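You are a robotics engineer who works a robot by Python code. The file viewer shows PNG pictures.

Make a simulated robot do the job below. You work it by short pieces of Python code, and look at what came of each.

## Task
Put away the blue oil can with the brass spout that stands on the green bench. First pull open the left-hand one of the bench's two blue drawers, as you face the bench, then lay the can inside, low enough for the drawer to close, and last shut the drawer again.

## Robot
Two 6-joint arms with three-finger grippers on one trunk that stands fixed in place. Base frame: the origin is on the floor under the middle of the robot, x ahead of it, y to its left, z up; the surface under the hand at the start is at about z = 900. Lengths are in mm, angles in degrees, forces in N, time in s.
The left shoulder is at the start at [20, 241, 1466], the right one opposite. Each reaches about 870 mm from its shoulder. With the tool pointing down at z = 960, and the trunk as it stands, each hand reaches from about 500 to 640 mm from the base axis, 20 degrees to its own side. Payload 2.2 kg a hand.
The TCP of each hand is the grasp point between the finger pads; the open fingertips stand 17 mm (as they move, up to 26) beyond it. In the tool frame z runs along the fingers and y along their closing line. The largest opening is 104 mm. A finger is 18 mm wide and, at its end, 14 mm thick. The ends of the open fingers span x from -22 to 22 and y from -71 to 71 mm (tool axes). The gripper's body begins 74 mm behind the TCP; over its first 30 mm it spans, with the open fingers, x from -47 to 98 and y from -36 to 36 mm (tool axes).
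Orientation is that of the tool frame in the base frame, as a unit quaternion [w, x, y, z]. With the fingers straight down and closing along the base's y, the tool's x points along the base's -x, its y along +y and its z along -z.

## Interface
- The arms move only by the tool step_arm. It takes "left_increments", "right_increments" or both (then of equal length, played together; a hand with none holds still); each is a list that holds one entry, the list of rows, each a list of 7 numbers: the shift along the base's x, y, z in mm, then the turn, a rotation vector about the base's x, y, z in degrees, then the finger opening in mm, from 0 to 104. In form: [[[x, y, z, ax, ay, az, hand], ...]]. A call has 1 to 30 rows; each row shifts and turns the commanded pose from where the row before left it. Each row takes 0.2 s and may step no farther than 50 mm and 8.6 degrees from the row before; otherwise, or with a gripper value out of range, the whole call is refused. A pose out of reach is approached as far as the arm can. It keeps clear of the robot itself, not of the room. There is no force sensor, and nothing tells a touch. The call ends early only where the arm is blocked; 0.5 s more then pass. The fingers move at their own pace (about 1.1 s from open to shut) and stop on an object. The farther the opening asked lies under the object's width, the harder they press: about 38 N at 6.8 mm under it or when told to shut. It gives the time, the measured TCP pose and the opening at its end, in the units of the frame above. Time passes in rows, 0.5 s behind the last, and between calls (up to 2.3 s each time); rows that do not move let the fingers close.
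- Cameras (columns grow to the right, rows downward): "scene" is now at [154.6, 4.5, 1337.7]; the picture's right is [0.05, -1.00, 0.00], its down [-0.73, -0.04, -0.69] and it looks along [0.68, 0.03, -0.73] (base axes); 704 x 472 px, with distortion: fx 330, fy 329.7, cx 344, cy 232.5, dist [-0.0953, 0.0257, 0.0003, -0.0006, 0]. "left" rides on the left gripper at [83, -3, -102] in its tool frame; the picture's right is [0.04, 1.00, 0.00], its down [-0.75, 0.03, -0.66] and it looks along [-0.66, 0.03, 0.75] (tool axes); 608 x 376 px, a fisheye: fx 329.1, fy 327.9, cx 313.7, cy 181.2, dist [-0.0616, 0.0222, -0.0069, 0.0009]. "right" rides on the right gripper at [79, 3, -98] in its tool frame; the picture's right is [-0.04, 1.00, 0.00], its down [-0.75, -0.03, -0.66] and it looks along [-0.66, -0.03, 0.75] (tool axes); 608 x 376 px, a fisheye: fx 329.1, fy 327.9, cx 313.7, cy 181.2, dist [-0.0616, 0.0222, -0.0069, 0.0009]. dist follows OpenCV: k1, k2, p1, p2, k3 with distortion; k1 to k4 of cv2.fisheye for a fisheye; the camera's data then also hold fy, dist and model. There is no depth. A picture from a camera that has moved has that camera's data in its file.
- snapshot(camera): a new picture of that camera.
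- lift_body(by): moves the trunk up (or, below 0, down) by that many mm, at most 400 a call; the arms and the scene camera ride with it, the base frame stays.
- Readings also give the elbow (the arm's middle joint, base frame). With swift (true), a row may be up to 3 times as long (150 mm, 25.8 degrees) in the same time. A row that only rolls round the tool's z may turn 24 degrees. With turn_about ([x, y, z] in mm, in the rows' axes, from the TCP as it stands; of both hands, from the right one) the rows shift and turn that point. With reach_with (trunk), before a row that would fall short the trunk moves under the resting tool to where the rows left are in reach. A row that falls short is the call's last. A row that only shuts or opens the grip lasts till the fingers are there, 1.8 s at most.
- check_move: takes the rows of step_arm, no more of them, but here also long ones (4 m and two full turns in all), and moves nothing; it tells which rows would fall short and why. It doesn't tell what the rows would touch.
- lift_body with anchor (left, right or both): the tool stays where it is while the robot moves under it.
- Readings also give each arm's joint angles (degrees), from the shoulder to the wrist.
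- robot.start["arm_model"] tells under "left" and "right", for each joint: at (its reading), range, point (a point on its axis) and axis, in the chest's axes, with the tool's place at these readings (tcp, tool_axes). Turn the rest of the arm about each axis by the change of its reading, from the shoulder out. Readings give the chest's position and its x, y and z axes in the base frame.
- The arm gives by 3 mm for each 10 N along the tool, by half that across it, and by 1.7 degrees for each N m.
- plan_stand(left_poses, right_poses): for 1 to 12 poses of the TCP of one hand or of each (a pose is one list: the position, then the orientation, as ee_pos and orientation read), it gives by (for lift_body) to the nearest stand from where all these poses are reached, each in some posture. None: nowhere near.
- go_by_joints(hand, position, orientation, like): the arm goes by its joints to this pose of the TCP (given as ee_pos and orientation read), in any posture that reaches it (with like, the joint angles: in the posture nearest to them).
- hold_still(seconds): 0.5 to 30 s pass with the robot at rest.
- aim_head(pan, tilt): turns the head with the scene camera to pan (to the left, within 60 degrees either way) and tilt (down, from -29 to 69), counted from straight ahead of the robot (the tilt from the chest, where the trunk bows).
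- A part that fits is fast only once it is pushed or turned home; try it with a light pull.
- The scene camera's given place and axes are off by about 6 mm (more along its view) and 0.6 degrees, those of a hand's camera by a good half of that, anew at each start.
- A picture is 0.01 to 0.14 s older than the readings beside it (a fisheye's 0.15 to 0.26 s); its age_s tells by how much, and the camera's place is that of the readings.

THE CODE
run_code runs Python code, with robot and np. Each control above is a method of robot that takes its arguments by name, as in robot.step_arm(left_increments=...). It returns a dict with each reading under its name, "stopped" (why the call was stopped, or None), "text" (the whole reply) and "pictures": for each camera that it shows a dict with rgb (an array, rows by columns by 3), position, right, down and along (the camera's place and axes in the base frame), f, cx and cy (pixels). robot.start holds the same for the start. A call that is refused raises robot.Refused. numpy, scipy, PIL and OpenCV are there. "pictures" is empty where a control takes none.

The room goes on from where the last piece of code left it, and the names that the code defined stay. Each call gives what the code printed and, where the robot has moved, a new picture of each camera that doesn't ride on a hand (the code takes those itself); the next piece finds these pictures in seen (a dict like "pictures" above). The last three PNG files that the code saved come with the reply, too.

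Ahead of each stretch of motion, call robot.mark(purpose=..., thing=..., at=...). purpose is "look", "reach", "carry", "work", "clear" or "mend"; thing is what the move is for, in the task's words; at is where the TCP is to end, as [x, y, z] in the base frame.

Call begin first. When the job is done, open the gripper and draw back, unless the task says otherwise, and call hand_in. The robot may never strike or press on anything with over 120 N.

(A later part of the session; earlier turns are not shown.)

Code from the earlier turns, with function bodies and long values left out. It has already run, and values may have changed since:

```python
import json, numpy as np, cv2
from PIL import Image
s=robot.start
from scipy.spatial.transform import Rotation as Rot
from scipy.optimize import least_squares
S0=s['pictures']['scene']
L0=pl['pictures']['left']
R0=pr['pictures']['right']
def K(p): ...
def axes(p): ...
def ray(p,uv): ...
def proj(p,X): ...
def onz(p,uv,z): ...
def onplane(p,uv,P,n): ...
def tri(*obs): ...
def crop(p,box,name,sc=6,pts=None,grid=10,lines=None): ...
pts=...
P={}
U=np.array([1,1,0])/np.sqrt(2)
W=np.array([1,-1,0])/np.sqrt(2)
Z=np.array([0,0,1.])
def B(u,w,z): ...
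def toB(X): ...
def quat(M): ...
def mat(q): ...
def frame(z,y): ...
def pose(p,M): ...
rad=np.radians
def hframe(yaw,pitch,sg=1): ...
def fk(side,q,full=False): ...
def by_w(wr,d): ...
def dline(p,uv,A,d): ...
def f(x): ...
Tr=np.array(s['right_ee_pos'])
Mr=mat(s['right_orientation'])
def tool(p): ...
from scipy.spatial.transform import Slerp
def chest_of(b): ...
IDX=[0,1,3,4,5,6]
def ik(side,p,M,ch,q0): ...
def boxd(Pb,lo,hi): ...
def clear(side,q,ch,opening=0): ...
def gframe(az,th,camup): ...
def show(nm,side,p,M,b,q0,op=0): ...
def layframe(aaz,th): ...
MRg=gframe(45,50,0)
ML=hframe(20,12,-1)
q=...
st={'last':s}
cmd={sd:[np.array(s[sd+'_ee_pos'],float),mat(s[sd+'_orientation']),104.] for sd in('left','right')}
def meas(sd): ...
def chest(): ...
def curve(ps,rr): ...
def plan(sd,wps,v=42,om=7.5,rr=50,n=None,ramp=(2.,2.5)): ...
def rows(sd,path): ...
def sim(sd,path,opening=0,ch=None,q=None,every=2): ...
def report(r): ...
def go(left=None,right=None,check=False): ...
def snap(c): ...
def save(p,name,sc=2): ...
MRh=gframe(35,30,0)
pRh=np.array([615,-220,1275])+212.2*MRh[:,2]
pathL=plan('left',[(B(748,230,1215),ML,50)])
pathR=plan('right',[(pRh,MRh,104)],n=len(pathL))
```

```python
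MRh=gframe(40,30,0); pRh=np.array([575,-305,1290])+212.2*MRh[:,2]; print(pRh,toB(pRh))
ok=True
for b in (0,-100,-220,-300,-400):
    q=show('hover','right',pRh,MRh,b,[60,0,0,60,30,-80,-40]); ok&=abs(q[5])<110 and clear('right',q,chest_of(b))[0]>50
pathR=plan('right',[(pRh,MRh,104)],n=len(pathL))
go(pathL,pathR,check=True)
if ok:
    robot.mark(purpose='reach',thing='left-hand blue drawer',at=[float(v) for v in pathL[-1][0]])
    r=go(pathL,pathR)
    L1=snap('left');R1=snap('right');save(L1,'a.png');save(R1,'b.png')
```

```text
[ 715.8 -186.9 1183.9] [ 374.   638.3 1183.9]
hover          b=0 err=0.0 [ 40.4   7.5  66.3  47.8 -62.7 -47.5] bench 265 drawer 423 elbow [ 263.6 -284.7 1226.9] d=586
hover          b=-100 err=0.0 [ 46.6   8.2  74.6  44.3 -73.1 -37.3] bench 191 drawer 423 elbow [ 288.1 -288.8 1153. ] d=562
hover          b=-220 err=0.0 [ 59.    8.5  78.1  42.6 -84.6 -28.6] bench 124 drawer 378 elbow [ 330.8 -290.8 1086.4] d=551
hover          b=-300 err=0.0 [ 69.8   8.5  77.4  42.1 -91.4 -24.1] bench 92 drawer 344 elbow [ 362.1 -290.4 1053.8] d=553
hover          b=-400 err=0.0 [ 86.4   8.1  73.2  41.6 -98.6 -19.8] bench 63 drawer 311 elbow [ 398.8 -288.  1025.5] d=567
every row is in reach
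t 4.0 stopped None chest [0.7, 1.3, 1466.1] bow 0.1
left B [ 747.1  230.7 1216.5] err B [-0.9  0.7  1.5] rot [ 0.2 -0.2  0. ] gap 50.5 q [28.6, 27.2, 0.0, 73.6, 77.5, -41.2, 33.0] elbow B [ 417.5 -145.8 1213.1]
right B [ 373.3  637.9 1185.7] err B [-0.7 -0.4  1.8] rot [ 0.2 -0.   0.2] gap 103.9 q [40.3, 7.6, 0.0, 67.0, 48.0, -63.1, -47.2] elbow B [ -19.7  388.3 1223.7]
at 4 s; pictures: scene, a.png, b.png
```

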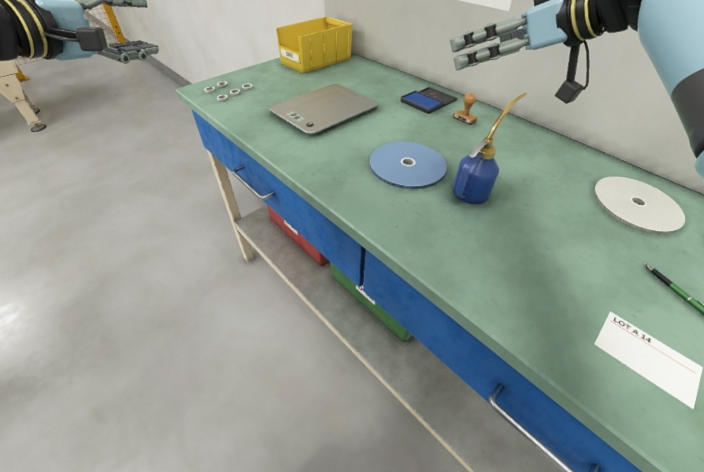

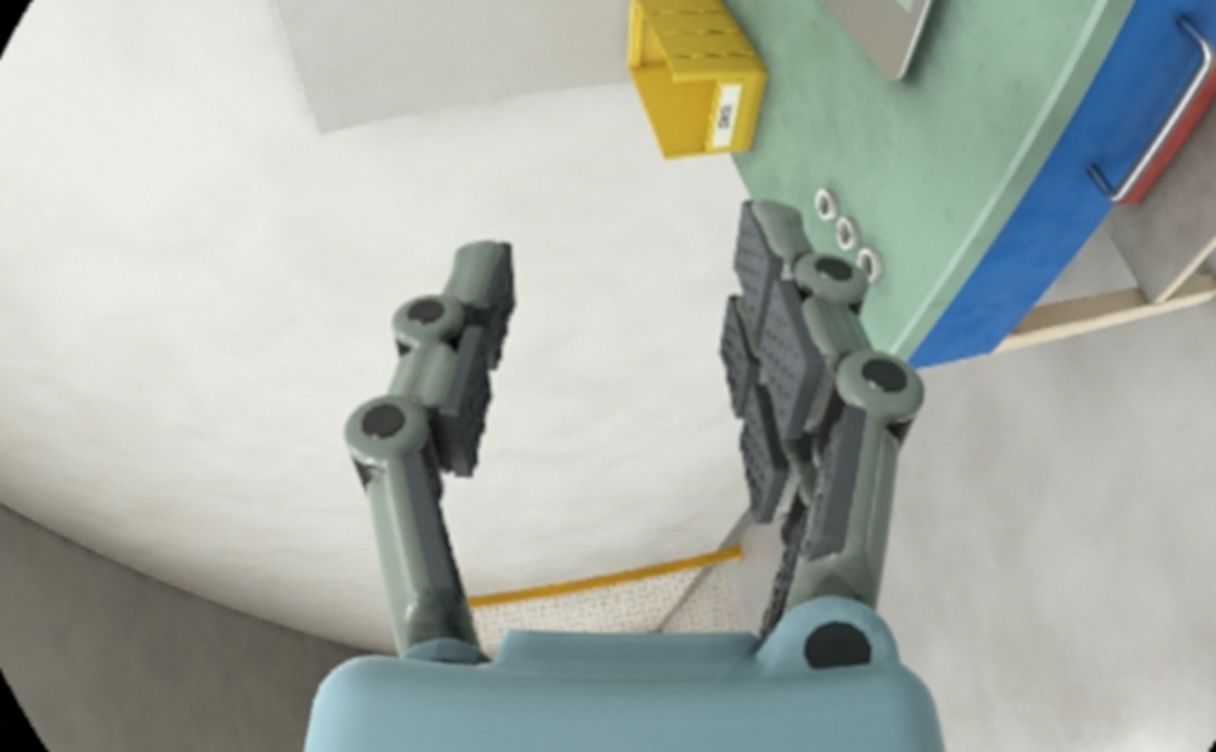

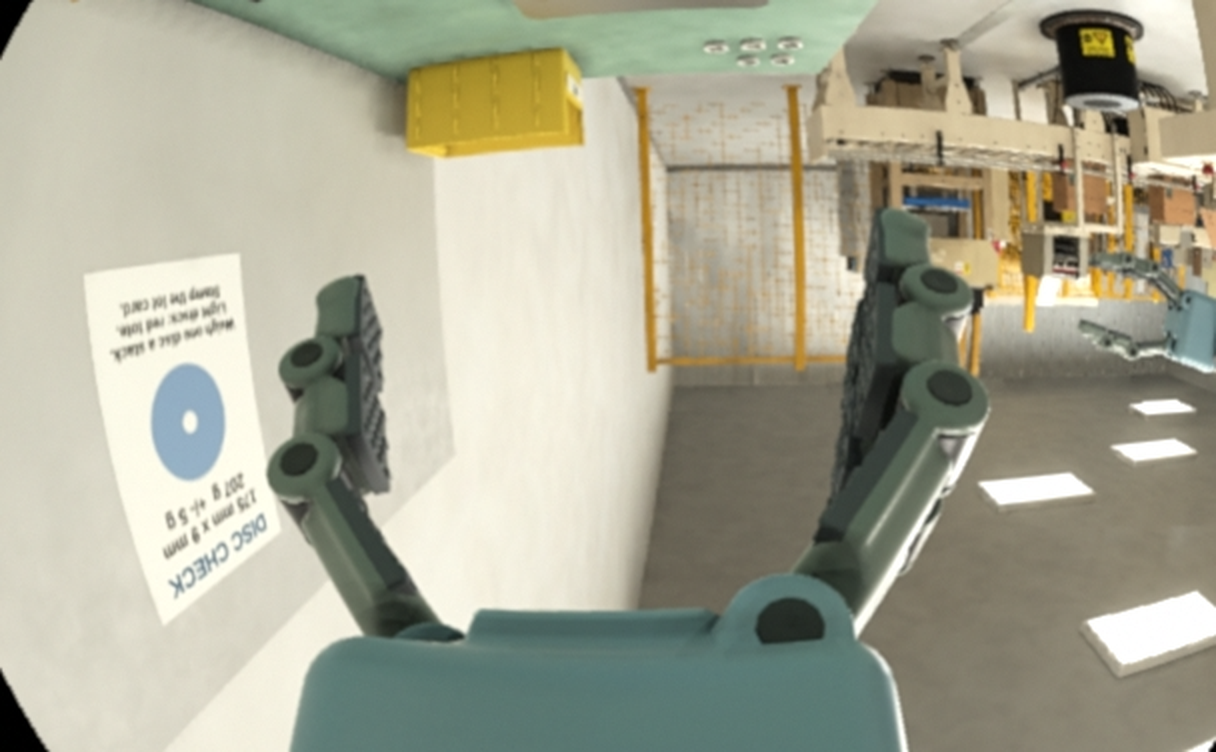

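```python
S1=seen['scene']
robot.mark(purpose='reach',thing='left-hand blue drawer',at=[float(v) for v in B(748,230,815)])
r=robot.lift_body(by=-400,anchor='right')
cmd['left'][0]=cmd['left'][0]-400*Z
report(r); print(r['text'])
L2=snap('left');save(L2,'a.png')
```

```text
t 10.7 stopped None chest [40.9, -0.7, 1067.2] bow 8.8
left B [747.7 231.4 817.1] err B [-0.3  1.4  2.1] rot [ 0.1 -0.1  0. ] gap 50.5 q [29.5, 31.5, 0.0, 84.2, 77.2, -39.2, 39.7] elbow B [ 433.  -159.5  800.8]
right B [ 372.9  636.7 1184.9] err B [-1.1 -1.5  1. ] rot [0.2 0.  0.4] gap 103.9 q [87.5, 8.1, 0.0, 73.3, 41.9, -98.8, -19.5] elbow B [  74.9  487.  1026.2]
time: 10.7
left_ee_pos: [692.3, 365.1, 817.1]
left_orientation: [0.359, -0.392, 0.671, -0.517]
left_finger_gap: 50.5
left_joint angles: [29.5, 31.5, 0.0, 84.2, 77.2, -39.2, 39.7]
left_elbow: [193.4, 419.0, 800.8]
right_ee_pos: [713.9, -186.6, 1184.9]
right_orientation: [0.47, -0.298, 0.813, 0.174]
right_finger_gap: 103.9
right_joint angles: [87.5, 8.1, 0.0, 73.3, 41.9, -98.8, -19.5]
right_elbow: [397.3, -291.4, 1026.2]
trunk travel left (down, up): [-258.0, 484.0]
chest position: [40.9, -0.7, 1067.2]
chest axes: [[0.9881, 0.0, -0.1537], [0.0, 1.0, 0.0], [0.1537, 0.0, 0.9881]]
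head pan, tilt: [2.9, 46.7]
at 11 s; pictures: scene, a.png
```

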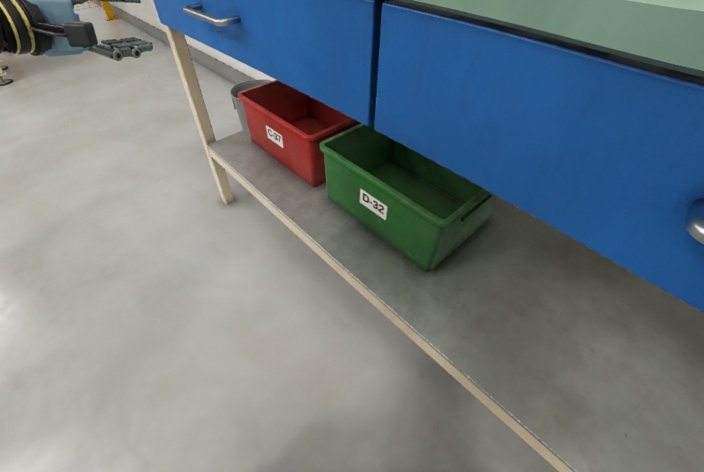

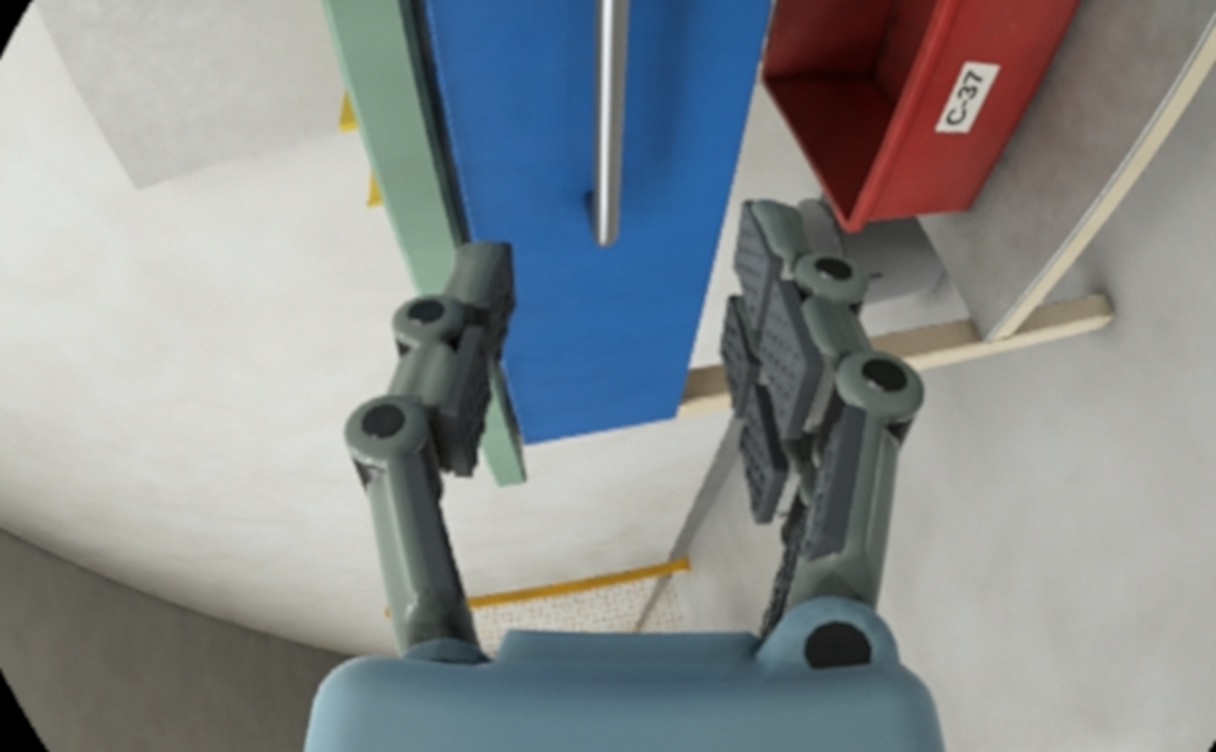

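```python
S2=seen['scene']; print({k:v for k,v in S2.items() if k!='rgb'})
def seg(a,b,n=20): return np.linspace(a,b,n)
def hl(u0=729,u1=890,w=380,z=785,wf=417): return [np.vstack([seg(B(u0,wf,z),B(u0,w,z)),seg(B(u0,w,z),B(u1,w,z)),seg(B(u1,w,z),B(u1,wf,z))])]
def front(w=417,z0=706,z1=858,u0=405,u1=1217): return [np.vstack([seg(B(u0,w,z0),B(u1,w,z0)),seg(B(u1,w,z0),B(u1,w,z1)),seg(B(u1,w,z1),B(u0,w,z1)),seg(B(u0,w,z1),B(u0,w,z0))])]
crop(L2,(150,0,400,250),'a.png',4,lines=hl()+front())
crop(L1,(520,0,608,120),'b.png',8,lines=hl())
crop(S2,(150,0,400,140),'c.png',5,lines=hl()+front())
```

```text
{'position': array([166.4,   4.3, 929.7]), 'right': array([ 0.1, -1. ,  0. ]), 'down': array([-0.7, -0. , -0.7]), 'along': array([ 0.7,  0. , -0.7]), 'f': 330.0, 'cx': 344.0, 'cy': 232.5, 'fy': 329.7, 'dist': array([-0.1,  0. ,  0. , -0. ,  0. ]), 'model': 'radial', 'age_s': 0.083}
at 11 s; pictures: a.png, b.png, c.png
```

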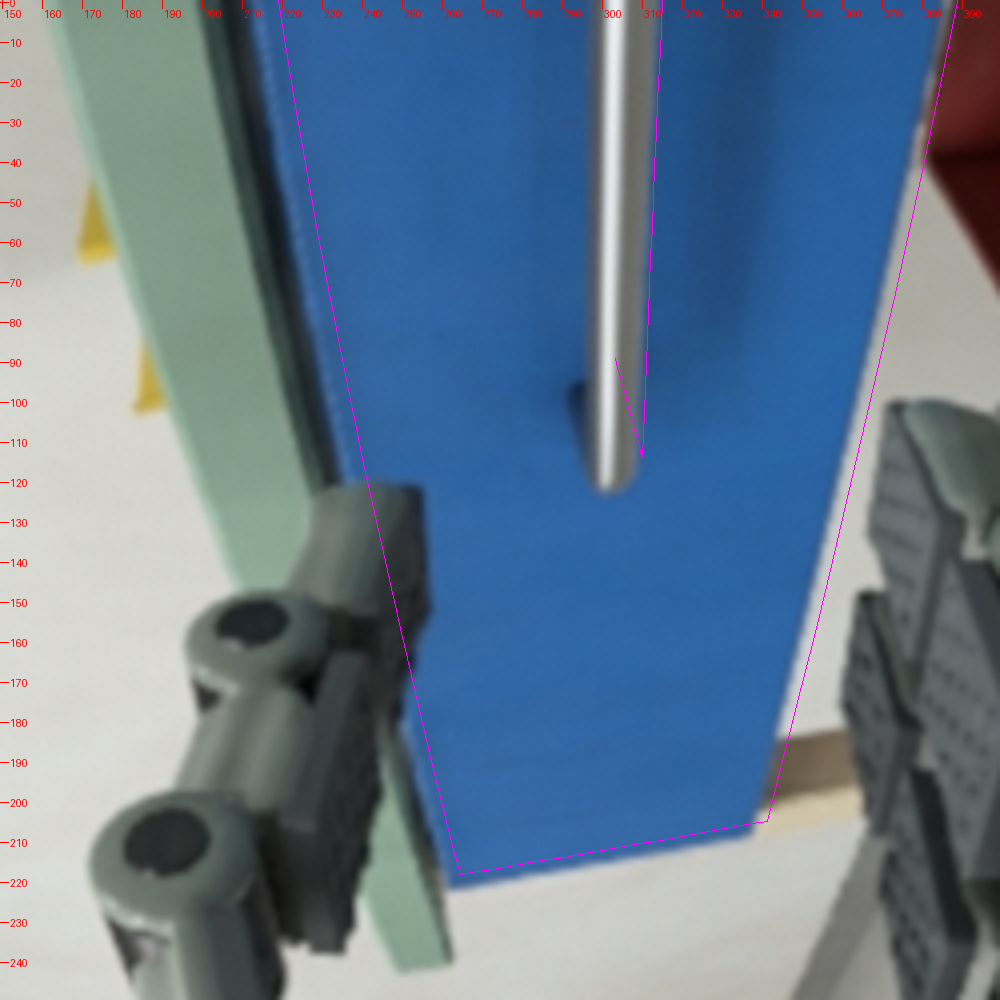

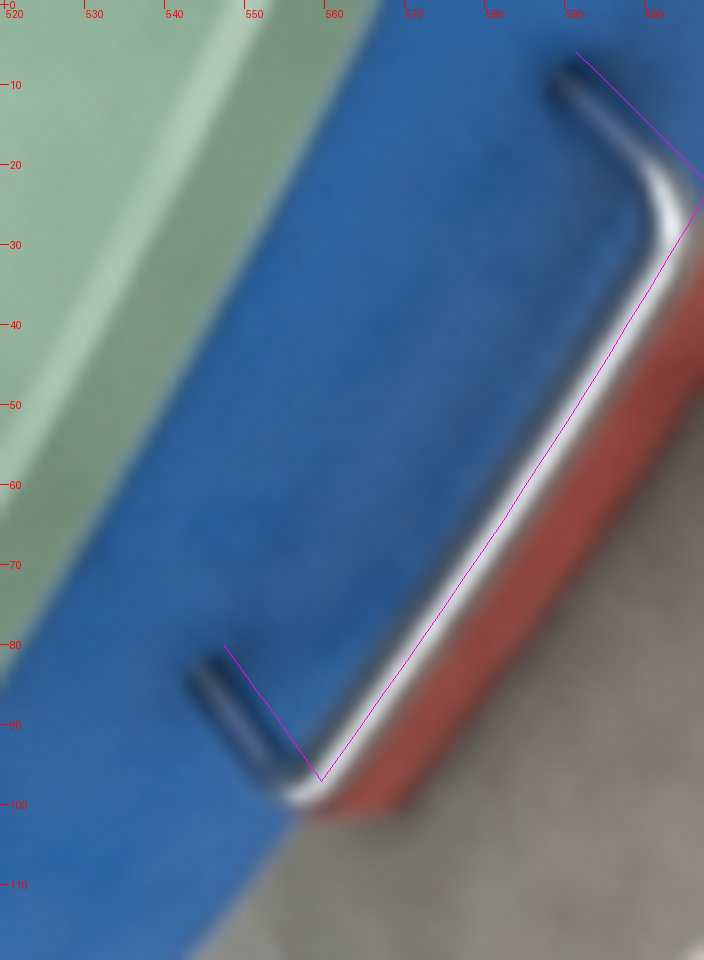

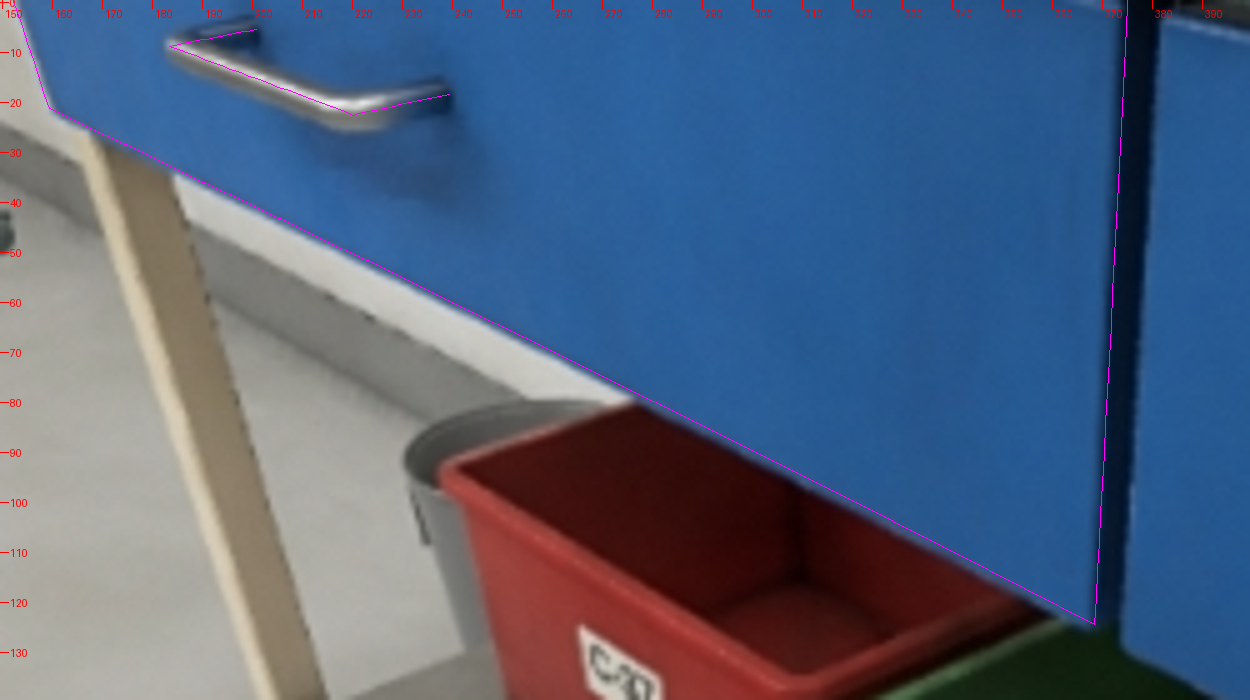

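```python
camof={}
def reg(p,c): p['cam']=c; return p
for p in(S0,S1,S2): reg(p,'scene')
for p in(L0,L1,L2): reg(p,'left')
for p in(R0,R1): reg(p,'right')
def corr(p,off):
    A=axes(p); A2=A@Rot.from_rotvec(rad(off[3:])).as_matrix(); q=dict(p)
    q['position']=np.array(p['position'])+A@off[:3]; q['right'],q['down'],q['along']=A2.T; return q
obs={k:list(v) for k,v in pts.items() if k in('disc','corner','nut1','nut2','nut3','hfootL','hfootR','drawerBL','drawerBR','tip','spoutbase','leverend')}
obs['hfootL']+=[(L1,(545,82.3)),(L2,(295,96.5)),(S2,(201,6.3))]
obs['hfootR']+=[(L1,(589.5,8.5)),(S2,(239,18.6))]
obs['drawerBL']+=[(L2,(337.3,208)),(S2,(159.5,21.5))]
obs['drawerBR']+=[(S2,(368,125.5))]
obs['corner']+=[(L2,(249,242.5))]
crop(L1,(380,0,520,200),'a.png',5,pts=[P['nut1'],P['nut2'],P['nut3'],P['corner'],P['drawerBL']])
crop(R1,(320,0,460,60),'b.png',8,pts=[P['nut1'],P['nut2'],P['nut3'],P['corner']])
crop(S2,(90,10,180,80),'c.png',10,pts=[meas('left')[0]])
```

```text
at 11 s; pictures: a.png, b.png, c.png
```

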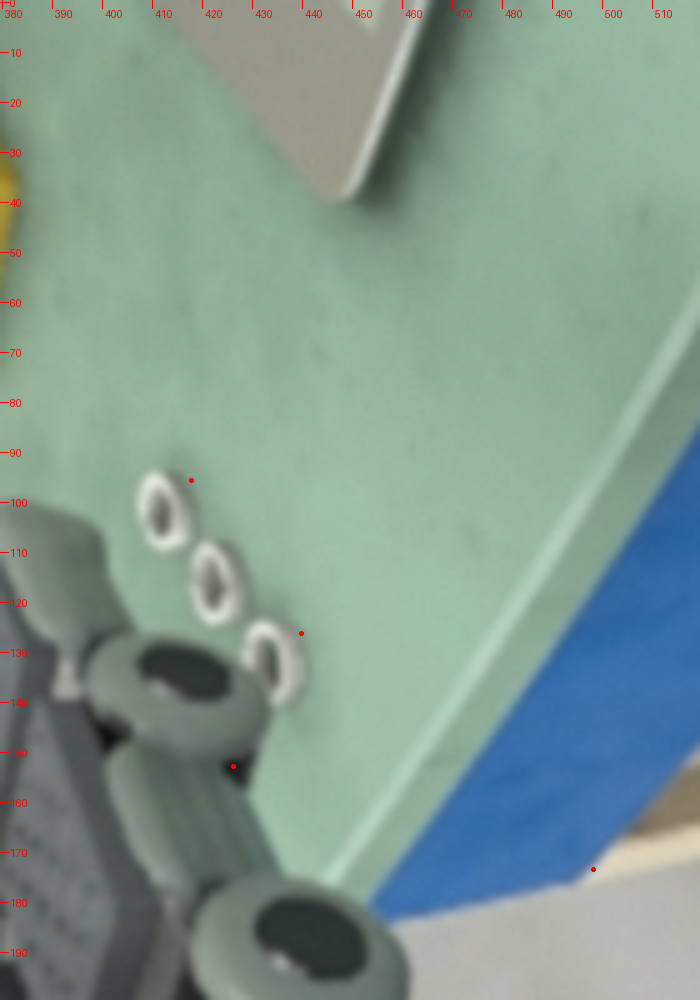

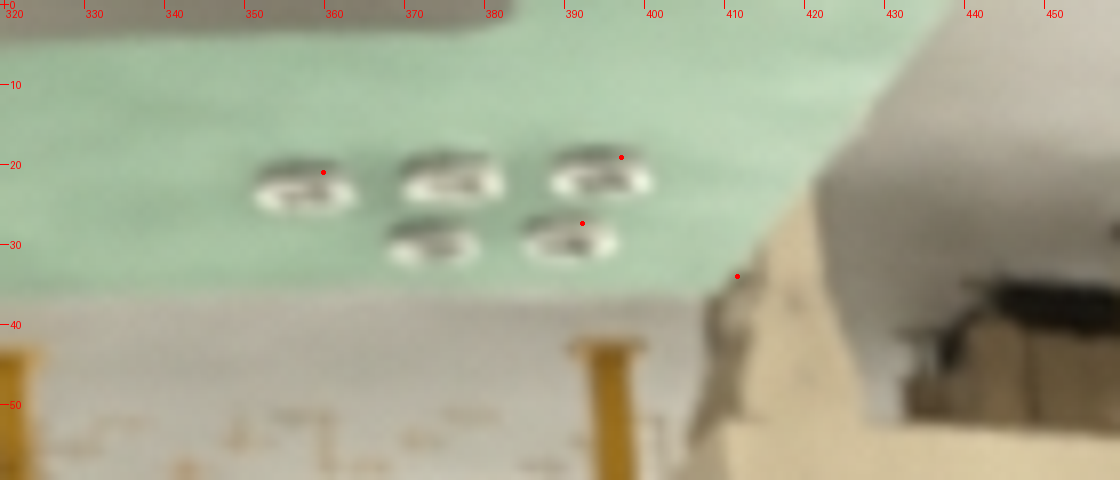

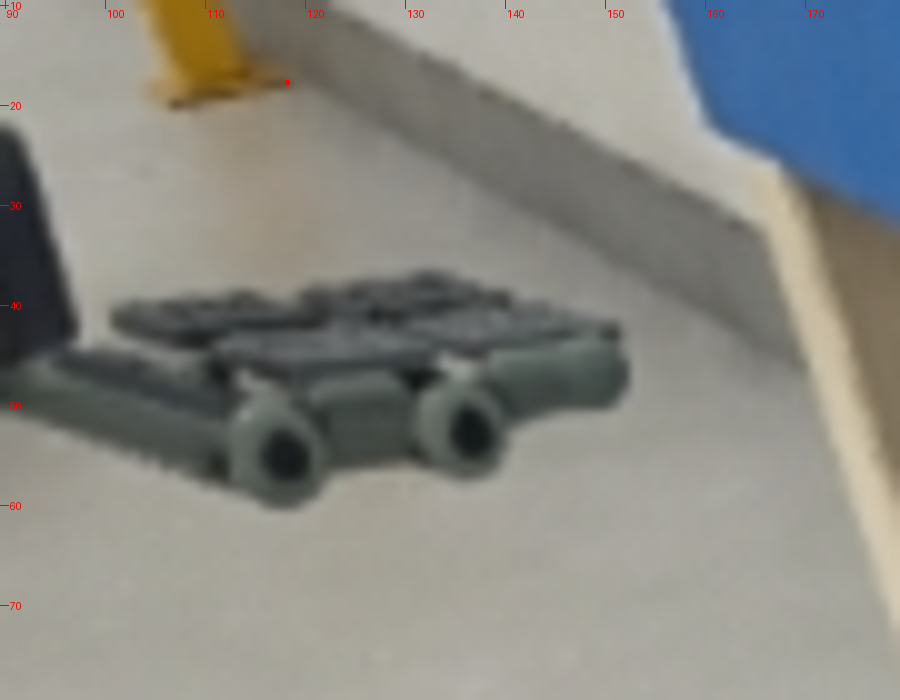

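```python
obs['nut1']+=[(L1,(432.8,132)),(R1,(394.6,22))]
obs['nut2']+=[(L1,(411.7,102)),(R1,(357.5,23.6))]
obs['nut3']+=[(R1,(390.7,29.8))]
obs['corner']+=[(R1,(408,36.7))]
obs['drawerBL']+=[(L1,(495.3,176))]
obs['Lj1']=[(S2,(136.3,52.5)),(L2,(416.3,133.8))]
obs['Lj2']=[(S2,(117.8,55.3)),(L2,(441.5,187))]
obs['Rs1']=[(S0,(463.8,85.3)),(R0,(152.5,176.5))]
obs['Rs2']=[(S0,(461.8,63)),(R0,(149,229))]
obs['Rp1']=[(S0,(373.7,85.5)),(R0,(469.5,140))]
obs['Rp2']=[(S0,(382,64)),(R0,(474.5,193))]
barobs=[(L2,(305.8,2)),(L2,(304.2,50)),(L2,(302.8,100)),(L1,(597.5,40)),(L1,(578.3,70)),(L1,(564.3,90)),(L0,(226,200)),(L0,(262,224.5)),(S2,(195,13.7)),(S2,(210,19.8)),(S0,(240,178.3)),(S0,(254,191.3)),(R0,(506,124)),(R0,(519.5,147))]
CAMS=['scene','left','right']; SG={'scene':np.array([4,4,6,.4,.4,.4]),'left':np.array([2.5,2.5,3.5,.25,.25,.25]),'right':np.array([2.5,2.5,3.5,.25,.25,.25])}
def BA():
    names=list(obs); X0=np.array([tri(*obs[k])[0] for k in names])
    def f(x):
        off={c:x[6*i:6*i+6] for i,c in enumerate(CAMS)}; bar=x[18:21]; X=x[21:].reshape(-1,3); res=[off[c]/SG[c] for c in CAMS]
        cc={}
        def C(p):
            if id(p) not in cc: cc[id(p)]=corr(p,off[p['cam']])
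            return cc[id(p)]
        for k,Xk in zip(names,X):
            for p,uv in obs[k]: res.append((proj(C(p),Xk)[0]-uv)/0.8)
        A=B(810,bar[0],bar[1]); d=U*np.cos(rad(bar[2]))+W*np.sin(rad(bar[2]))
        res.append([dline(C(p),uv,A,d)/np.linalg.norm(A-p['position'])*330/0.8 for p,uv in barobs])
        D=dict(zip(names,X)); res.append([(D['hfootL'][2]-bar[1])/1,(D['hfootR'][2]-bar[1])/1,(D['drawerBL'][2]-D['drawerBR'][2])/1,(D['nut1'][2]-D['nut2'][2])/1,(D['nut1'][2]-D['nut3'][2])/1,(D['disc'][2]-9-D['corner'][2])/1.5])
        res.append([(((D['Rs1']+D['Rp1'])/2-Tr)@Mr[:,1])/1.5,(((D['Rs2']+D['Rp2'])/2-Tr)@Mr[:,1])/1.5])
        return np.concatenate([np.ravel(r) for r in res])
    r=least_squares(f,np.r_[np.zeros(18),380,785,0,X0.ravel()],loss='soft_l1')
    off={c:r.x[6*i:6*i+6] for i,c in enumerate(CAMS)}
    with np.printoptions(precision=2):
        print(off,'bar',r.x[18:21],'rms',np.sqrt(np.mean(r.fun**2)),np.abs(r.fun).max())
    D=dict(zip(names,r.x[21:].reshape(-1,3)))
    return off,D,r.x[18:21]
OFF,D,bar=BA()
for k in D: print(k,toB(D[k]))
pl_,Ml_=meas('left')
for k in('Lj1','Lj2'): print(k,(D[k]-pl_)@Ml_)
for k in('Rs1','Rp1','Rs2','Rp2'): print(k,(D[k]-Tr)@Mr)
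def C(p): return corr(p,OFF[p['cam']])
```

```text
{'scene': array([-4.87, -0.28, -6.1 , -0.  , -0.12,  0.04]), 'left': array([ 3.19, -0.67, -1.42, -0.02,  0.24,  0.24]), 'right': array([  1.09,   1.61, -11.95,  -0.23,   0.25,   0.23])} bar [373.46 789.02   0.24] rms 0.5256029117121175 3.4150744873159207
disc [485.2 630.6 907.6]
corner [1300.4  402.9  898.3]
nut1 [1099.   479.4  908.8]
nut2 [1119.3  578.9  908.7]
nut3 [1188.6  478.5  908.7]
hfootL [890.8 409.1 789.5]
hfootR [730.7 409.5 789.2]
drawerBL [1215.4  409.9  709.6]
drawerBR [407.2 409.8 709.1]
tip [ 336.3  780.  1078.7]
spoutbase [ 330.3  653.3 1029.5]
leverend [ 327.1  595.2 1017. ]
Lj1 [726.5 225.2 776.7]
Lj2 [716.2 197.5 782.4]
Rs1 [ 340.3  532.7 1157. ]
Rs2 [ 346.9  524.1 1187.4]
Rp1 [ 422.   433.1 1157. ]
Rp2 [ 415.4  440.2 1185.8]
Lj1 [21.  40.7 -4.4]
Lj2 [ 21.2  41.3 -34.5]
Rs1 [  8.6 -64.1 -13.2]
Rp1 [ 21.2  64.1 -13.4]
Rs2 [ 10.  -53.3 -43.6]
Rp2 [ 20.9  54.3 -42.3]
at 11 s; pictures: none, as the robot has not moved
```

```python
SG={'scene':np.array([4,4,10,.4,.4,.4]),'left':np.array([2.5,2.5,7,.25,.25,.25]),'right':np.array([2.5,2.5,7,.25,.25,.25])}
OFF,D,bar=BA()
for k in('hfootL','hfootR','disc','corner'): print(k,toB(D[k]))
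Gh=B(805,bar[0],bar[1])-6*ML[:,2]
pre=Gh-50*ML[:,2]
path=plan('left',[(pre,ML,44)],v=35)
sim('left',path); go(path,check=True)
robot.mark(purpose='reach',thing='handle of the left-hand blue drawer',at=[float(v) for v in Gh])
r=go(path)
L3=reg(snap('left'),'left')
crop(C(L3),(150,0,450,260),'a.png',4,lines=hl(730.7,890.8,bar[0],bar[1],409.5)+front(409.5,709.4,861,407,1215.4))
```

```text
{'scene': array([-5.04, -0.29, -7.29, -0.01, -0.09,  0.06]), 'left': array([ 2.66, -0.76, -2.22, -0.02,  0.24,  0.23]), 'right': array([  1.1 ,   1.25, -13.29,  -0.27,   0.19,   0.25])} bar [373.3  789.61   0.26] rms 0.4579069229278483 1.8986274562153562
hfootL [889.9 408.9 790.1]
hfootR [729.9 409.3 789.8]
disc [484.5 630.4 908.1]
corner [1300.5  403.2  898.7]
left 0 [750.6 236.1 814.1] e=0.0 [ 30.7  30.5  82.1  77.5 -39.6  38.1] bench 249 drawer 262 d=538 g=50
left 2 [768.4 279.  807.7] e=0.0 [ 38.5  24.3  71.9  75.1 -40.8  32.4] bench 206 drawer 219 d=570 g=47
left 4 [784.2 316.9 802. ] e=0.0 [ 45.9  19.8  60.6  75.1 -40.4  25.5] bench 168 drawer 181 d=601 g=44
left 5 [786.3 321.8 801.3] e=0.0 [ 46.9  19.3  59.   75.3 -40.2  24.4] bench 163 drawer 176 d=605 g=44
every row is in reach
t 12.8 stopped None chest [41.1, -0.8, 1067.1] bow 8.9
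left B [784.3 323.9 802.1] err B [-1.9  2.   0.8] rot [ 0.2 -0.  -0. ] gap 44.5 q [46.8, 19.0, 0.0, 59.8, 74.2, -40.4, 25.5] elbow B [452.3 -49.8 823.8]
right B [ 372.6  637.2 1185.1] err B [-1.4 -1.1  1.2] rot [0.1 0.1 0.2] gap 103.9 q [87.4, 8.1, 0.0, 73.4, 41.9, -98.8, -19.5] elbow B [  74.9  487.  1026.2]
at 13 s; pictures: scene, a.png
```

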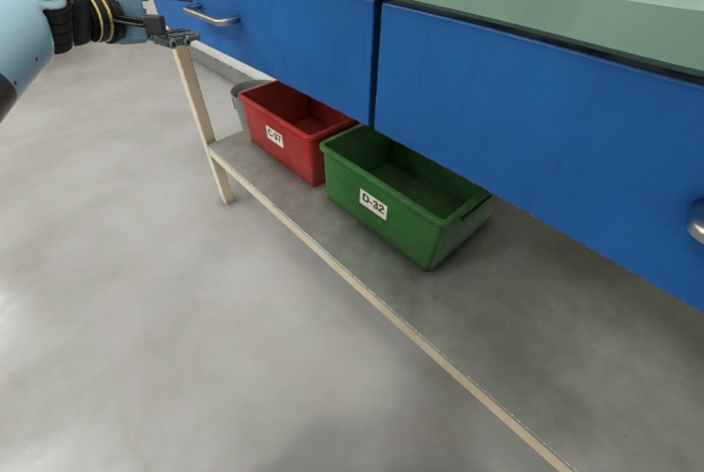

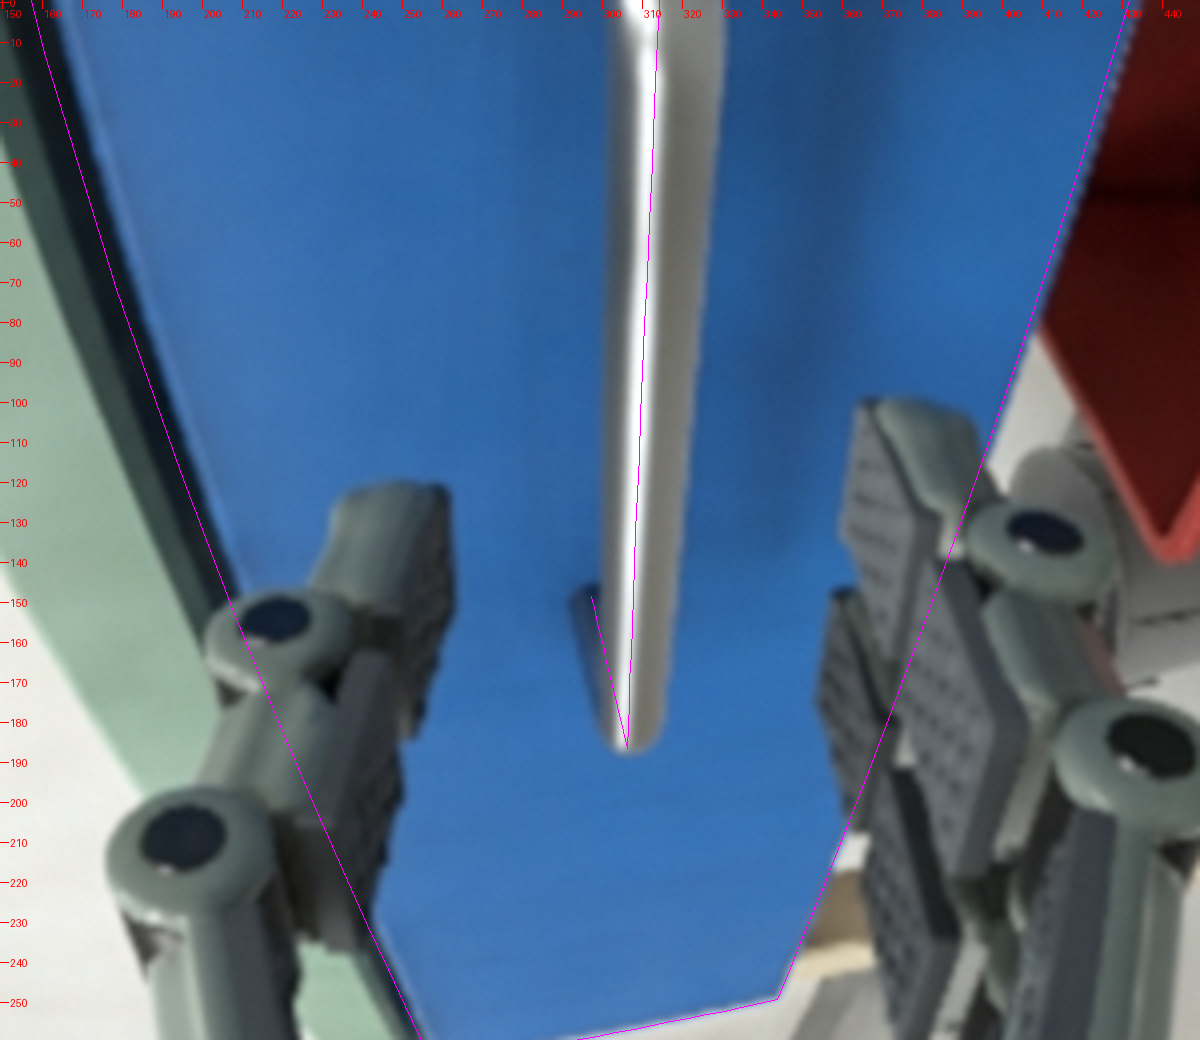

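```python
eL=meas('left')[0]-cmd['left'][0]
Gh=B(805,373.3,788.8)-3.5*ML[:,2]
path=plan('left',[(Gh-eL,ML,36)],v=22,ramp=(1.,2.))
path+=[[path[-1][0],ML,0.]]
print(len(path))
robot.mark(purpose='reach',thing='handle of the left-hand blue drawer',at=[float(v) for v in Gh])
r=go(path)
L4=reg(snap('left'),'left'); save(L4,'a.png')
```

```text
5
t 14.9 stopped None chest [40.9, -1.0, 1067.2] bow 8.8
left B [805.1 369.5 791.3] err B [-0.7  1.5  2.6] rot [-0.5  0.3 -0.2] gap 8.3 q [58.5, 14.8, 0.0, 38.2, 81.2, -38.1, 10.0] elbow B [468.    3.4 872.5]
right B [ 372.2  637.3 1185. ] err B [-1.8 -1.   1.1] rot [0.1 0.1 0.2] gap 103.9 q [87.4, 8.1, 0.0, 73.4, 41.9, -98.8, -19.5] elbow B [  79.   487.8 1024.2]
at 15 s; pictures: scene, a.png
```

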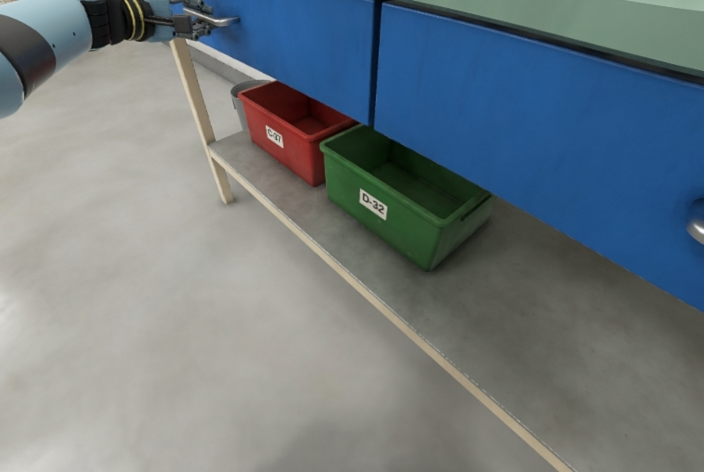

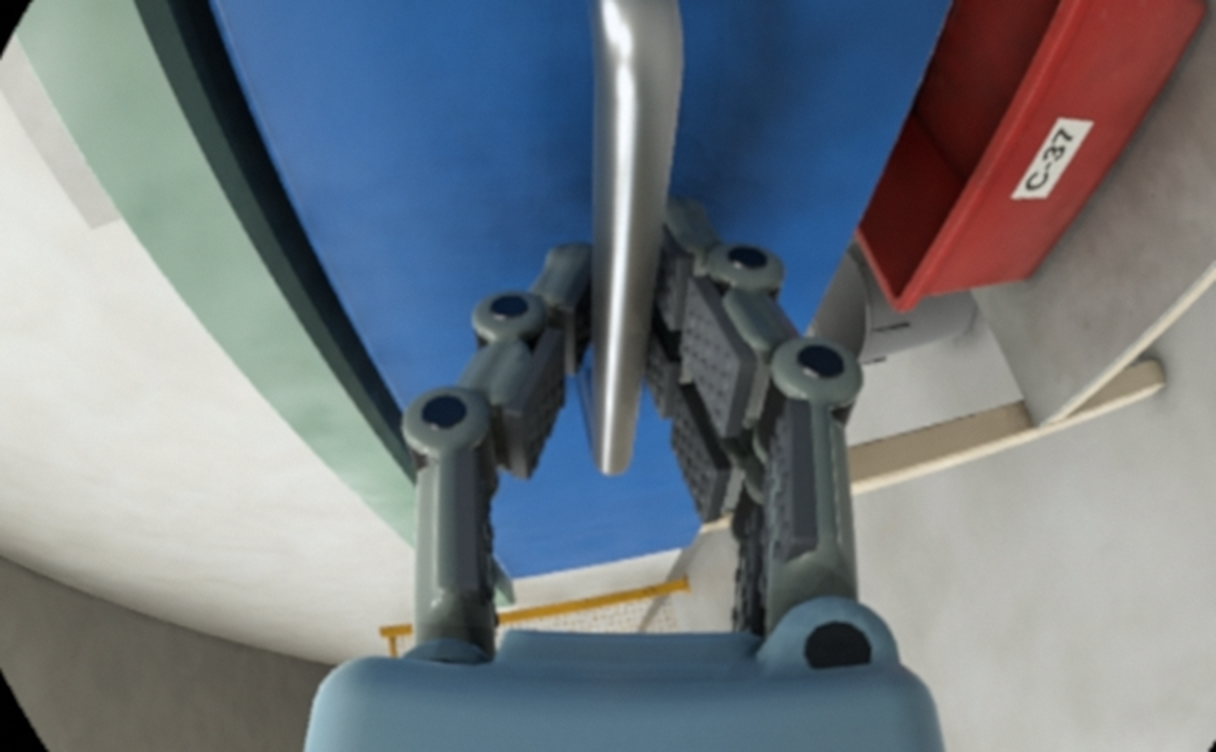

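```python
p_closed=meas('left')[0].copy(); c_closed=cmd['left'][0].copy()
path=plan('left',[(c_closed-250*W+1.0*Z,ML,0)],v=20,ramp=(3.,3.))
print(len(path)); sim('left',path,every=4); go(path,check=True)
robot.mark(purpose='work',thing='left-hand blue drawer',at=[float(v) for v in path[-1][0]])
r=go(path)
L5=reg(snap('left'),'left'); save(L5,'a.png')
```

```text
16
left 0 [805.8 364.9 788.7] e=0.0 [ 58.3  15.1  37.8  82.4 -38.    8.5] bench 120 drawer 133 d=644 g=0
left 4 [805.8 300.8 788.9] e=0.0 [ 48.1  21.6  53.3  82.5 -41.   17.2] bench 184 drawer 197 d=617 g=0
left 8 [805.8 223.8 789.3] e=0.0 [ 38.6  30.6  63.9  90.2 -42.2  20.1] bench 261 drawer 274 d=592 g=0
left 12 [805.8 146.9 789.6] e=0.0 [ 29.4  40.6  69.6 103.5 -41.4  17.3] bench 338 drawer 351 d=577 g=0
left 15 [805.8 118.1 789.7] e=0.0 [ 25.9  44.5  70.8 110.  -41.   14.7] bench 367 drawer 380 d=574 g=0
every row is in reach
t 18.5 stopped None chest [41.2, -0.9, 1067.1] bow 8.9
left B [804.2 120.  791.9] err B [-1.6  1.9  2.2] rot [-0.8  0.4 -0.1] gap 8.3 q [25.9, 44.6, 0.0, 71.6, 109.1, -41.1, 16.8] elbow B [ 452.9 -227.2  838.4]
right B [ 373.2  637.8 1184.2] err B [-0.8 -0.5  0.3] rot [0.3 0.  0.3] gap 103.9 q [87.4, 8.1, 0.0, 73.4, 42.0, -98.8, -19.5] elbow B [  79.   487.8 1024.2]
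at 18 s; pictures: scene, a.png
```

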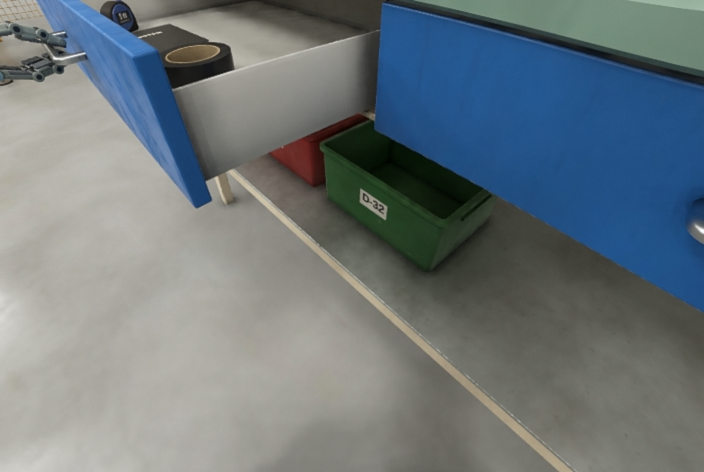

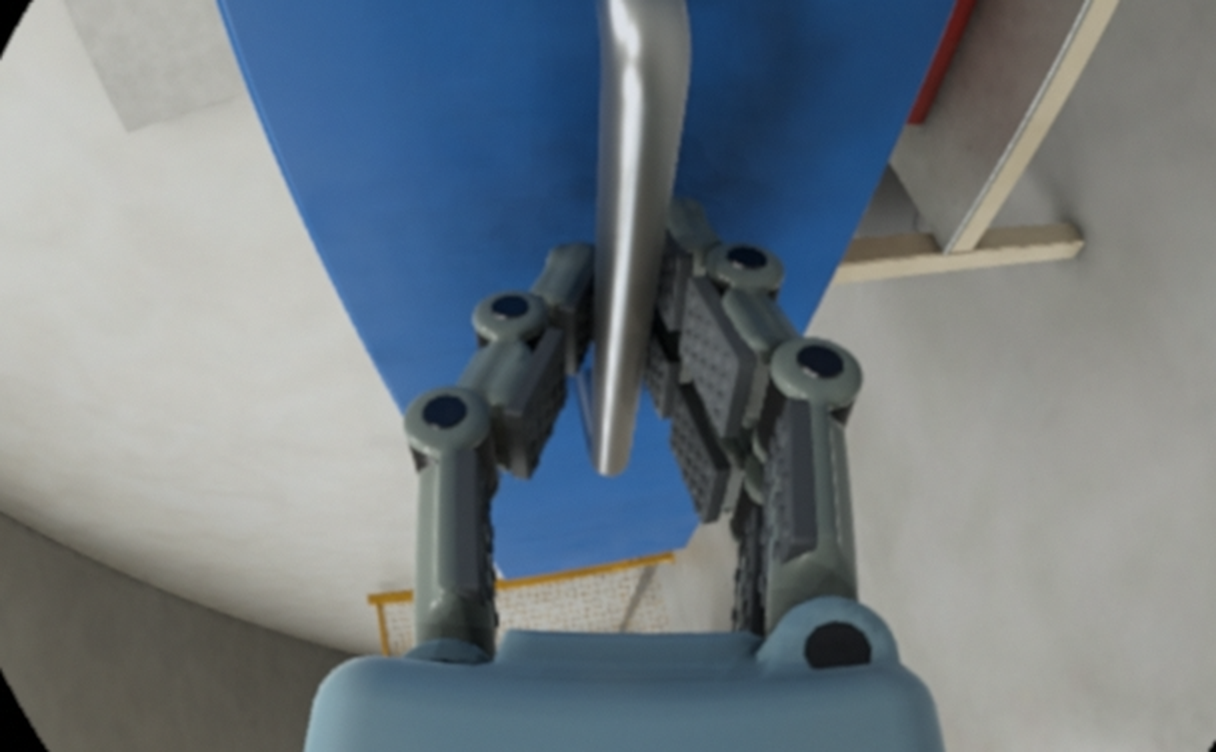

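```python
S3=reg(seen['scene'],'scene')
crop(S3,(80,0,260,120),'a.png',7)
crop(S3,(160,0,400,220),'b.png',5)
```

```text
at 18 s; pictures: a.png, b.png
```

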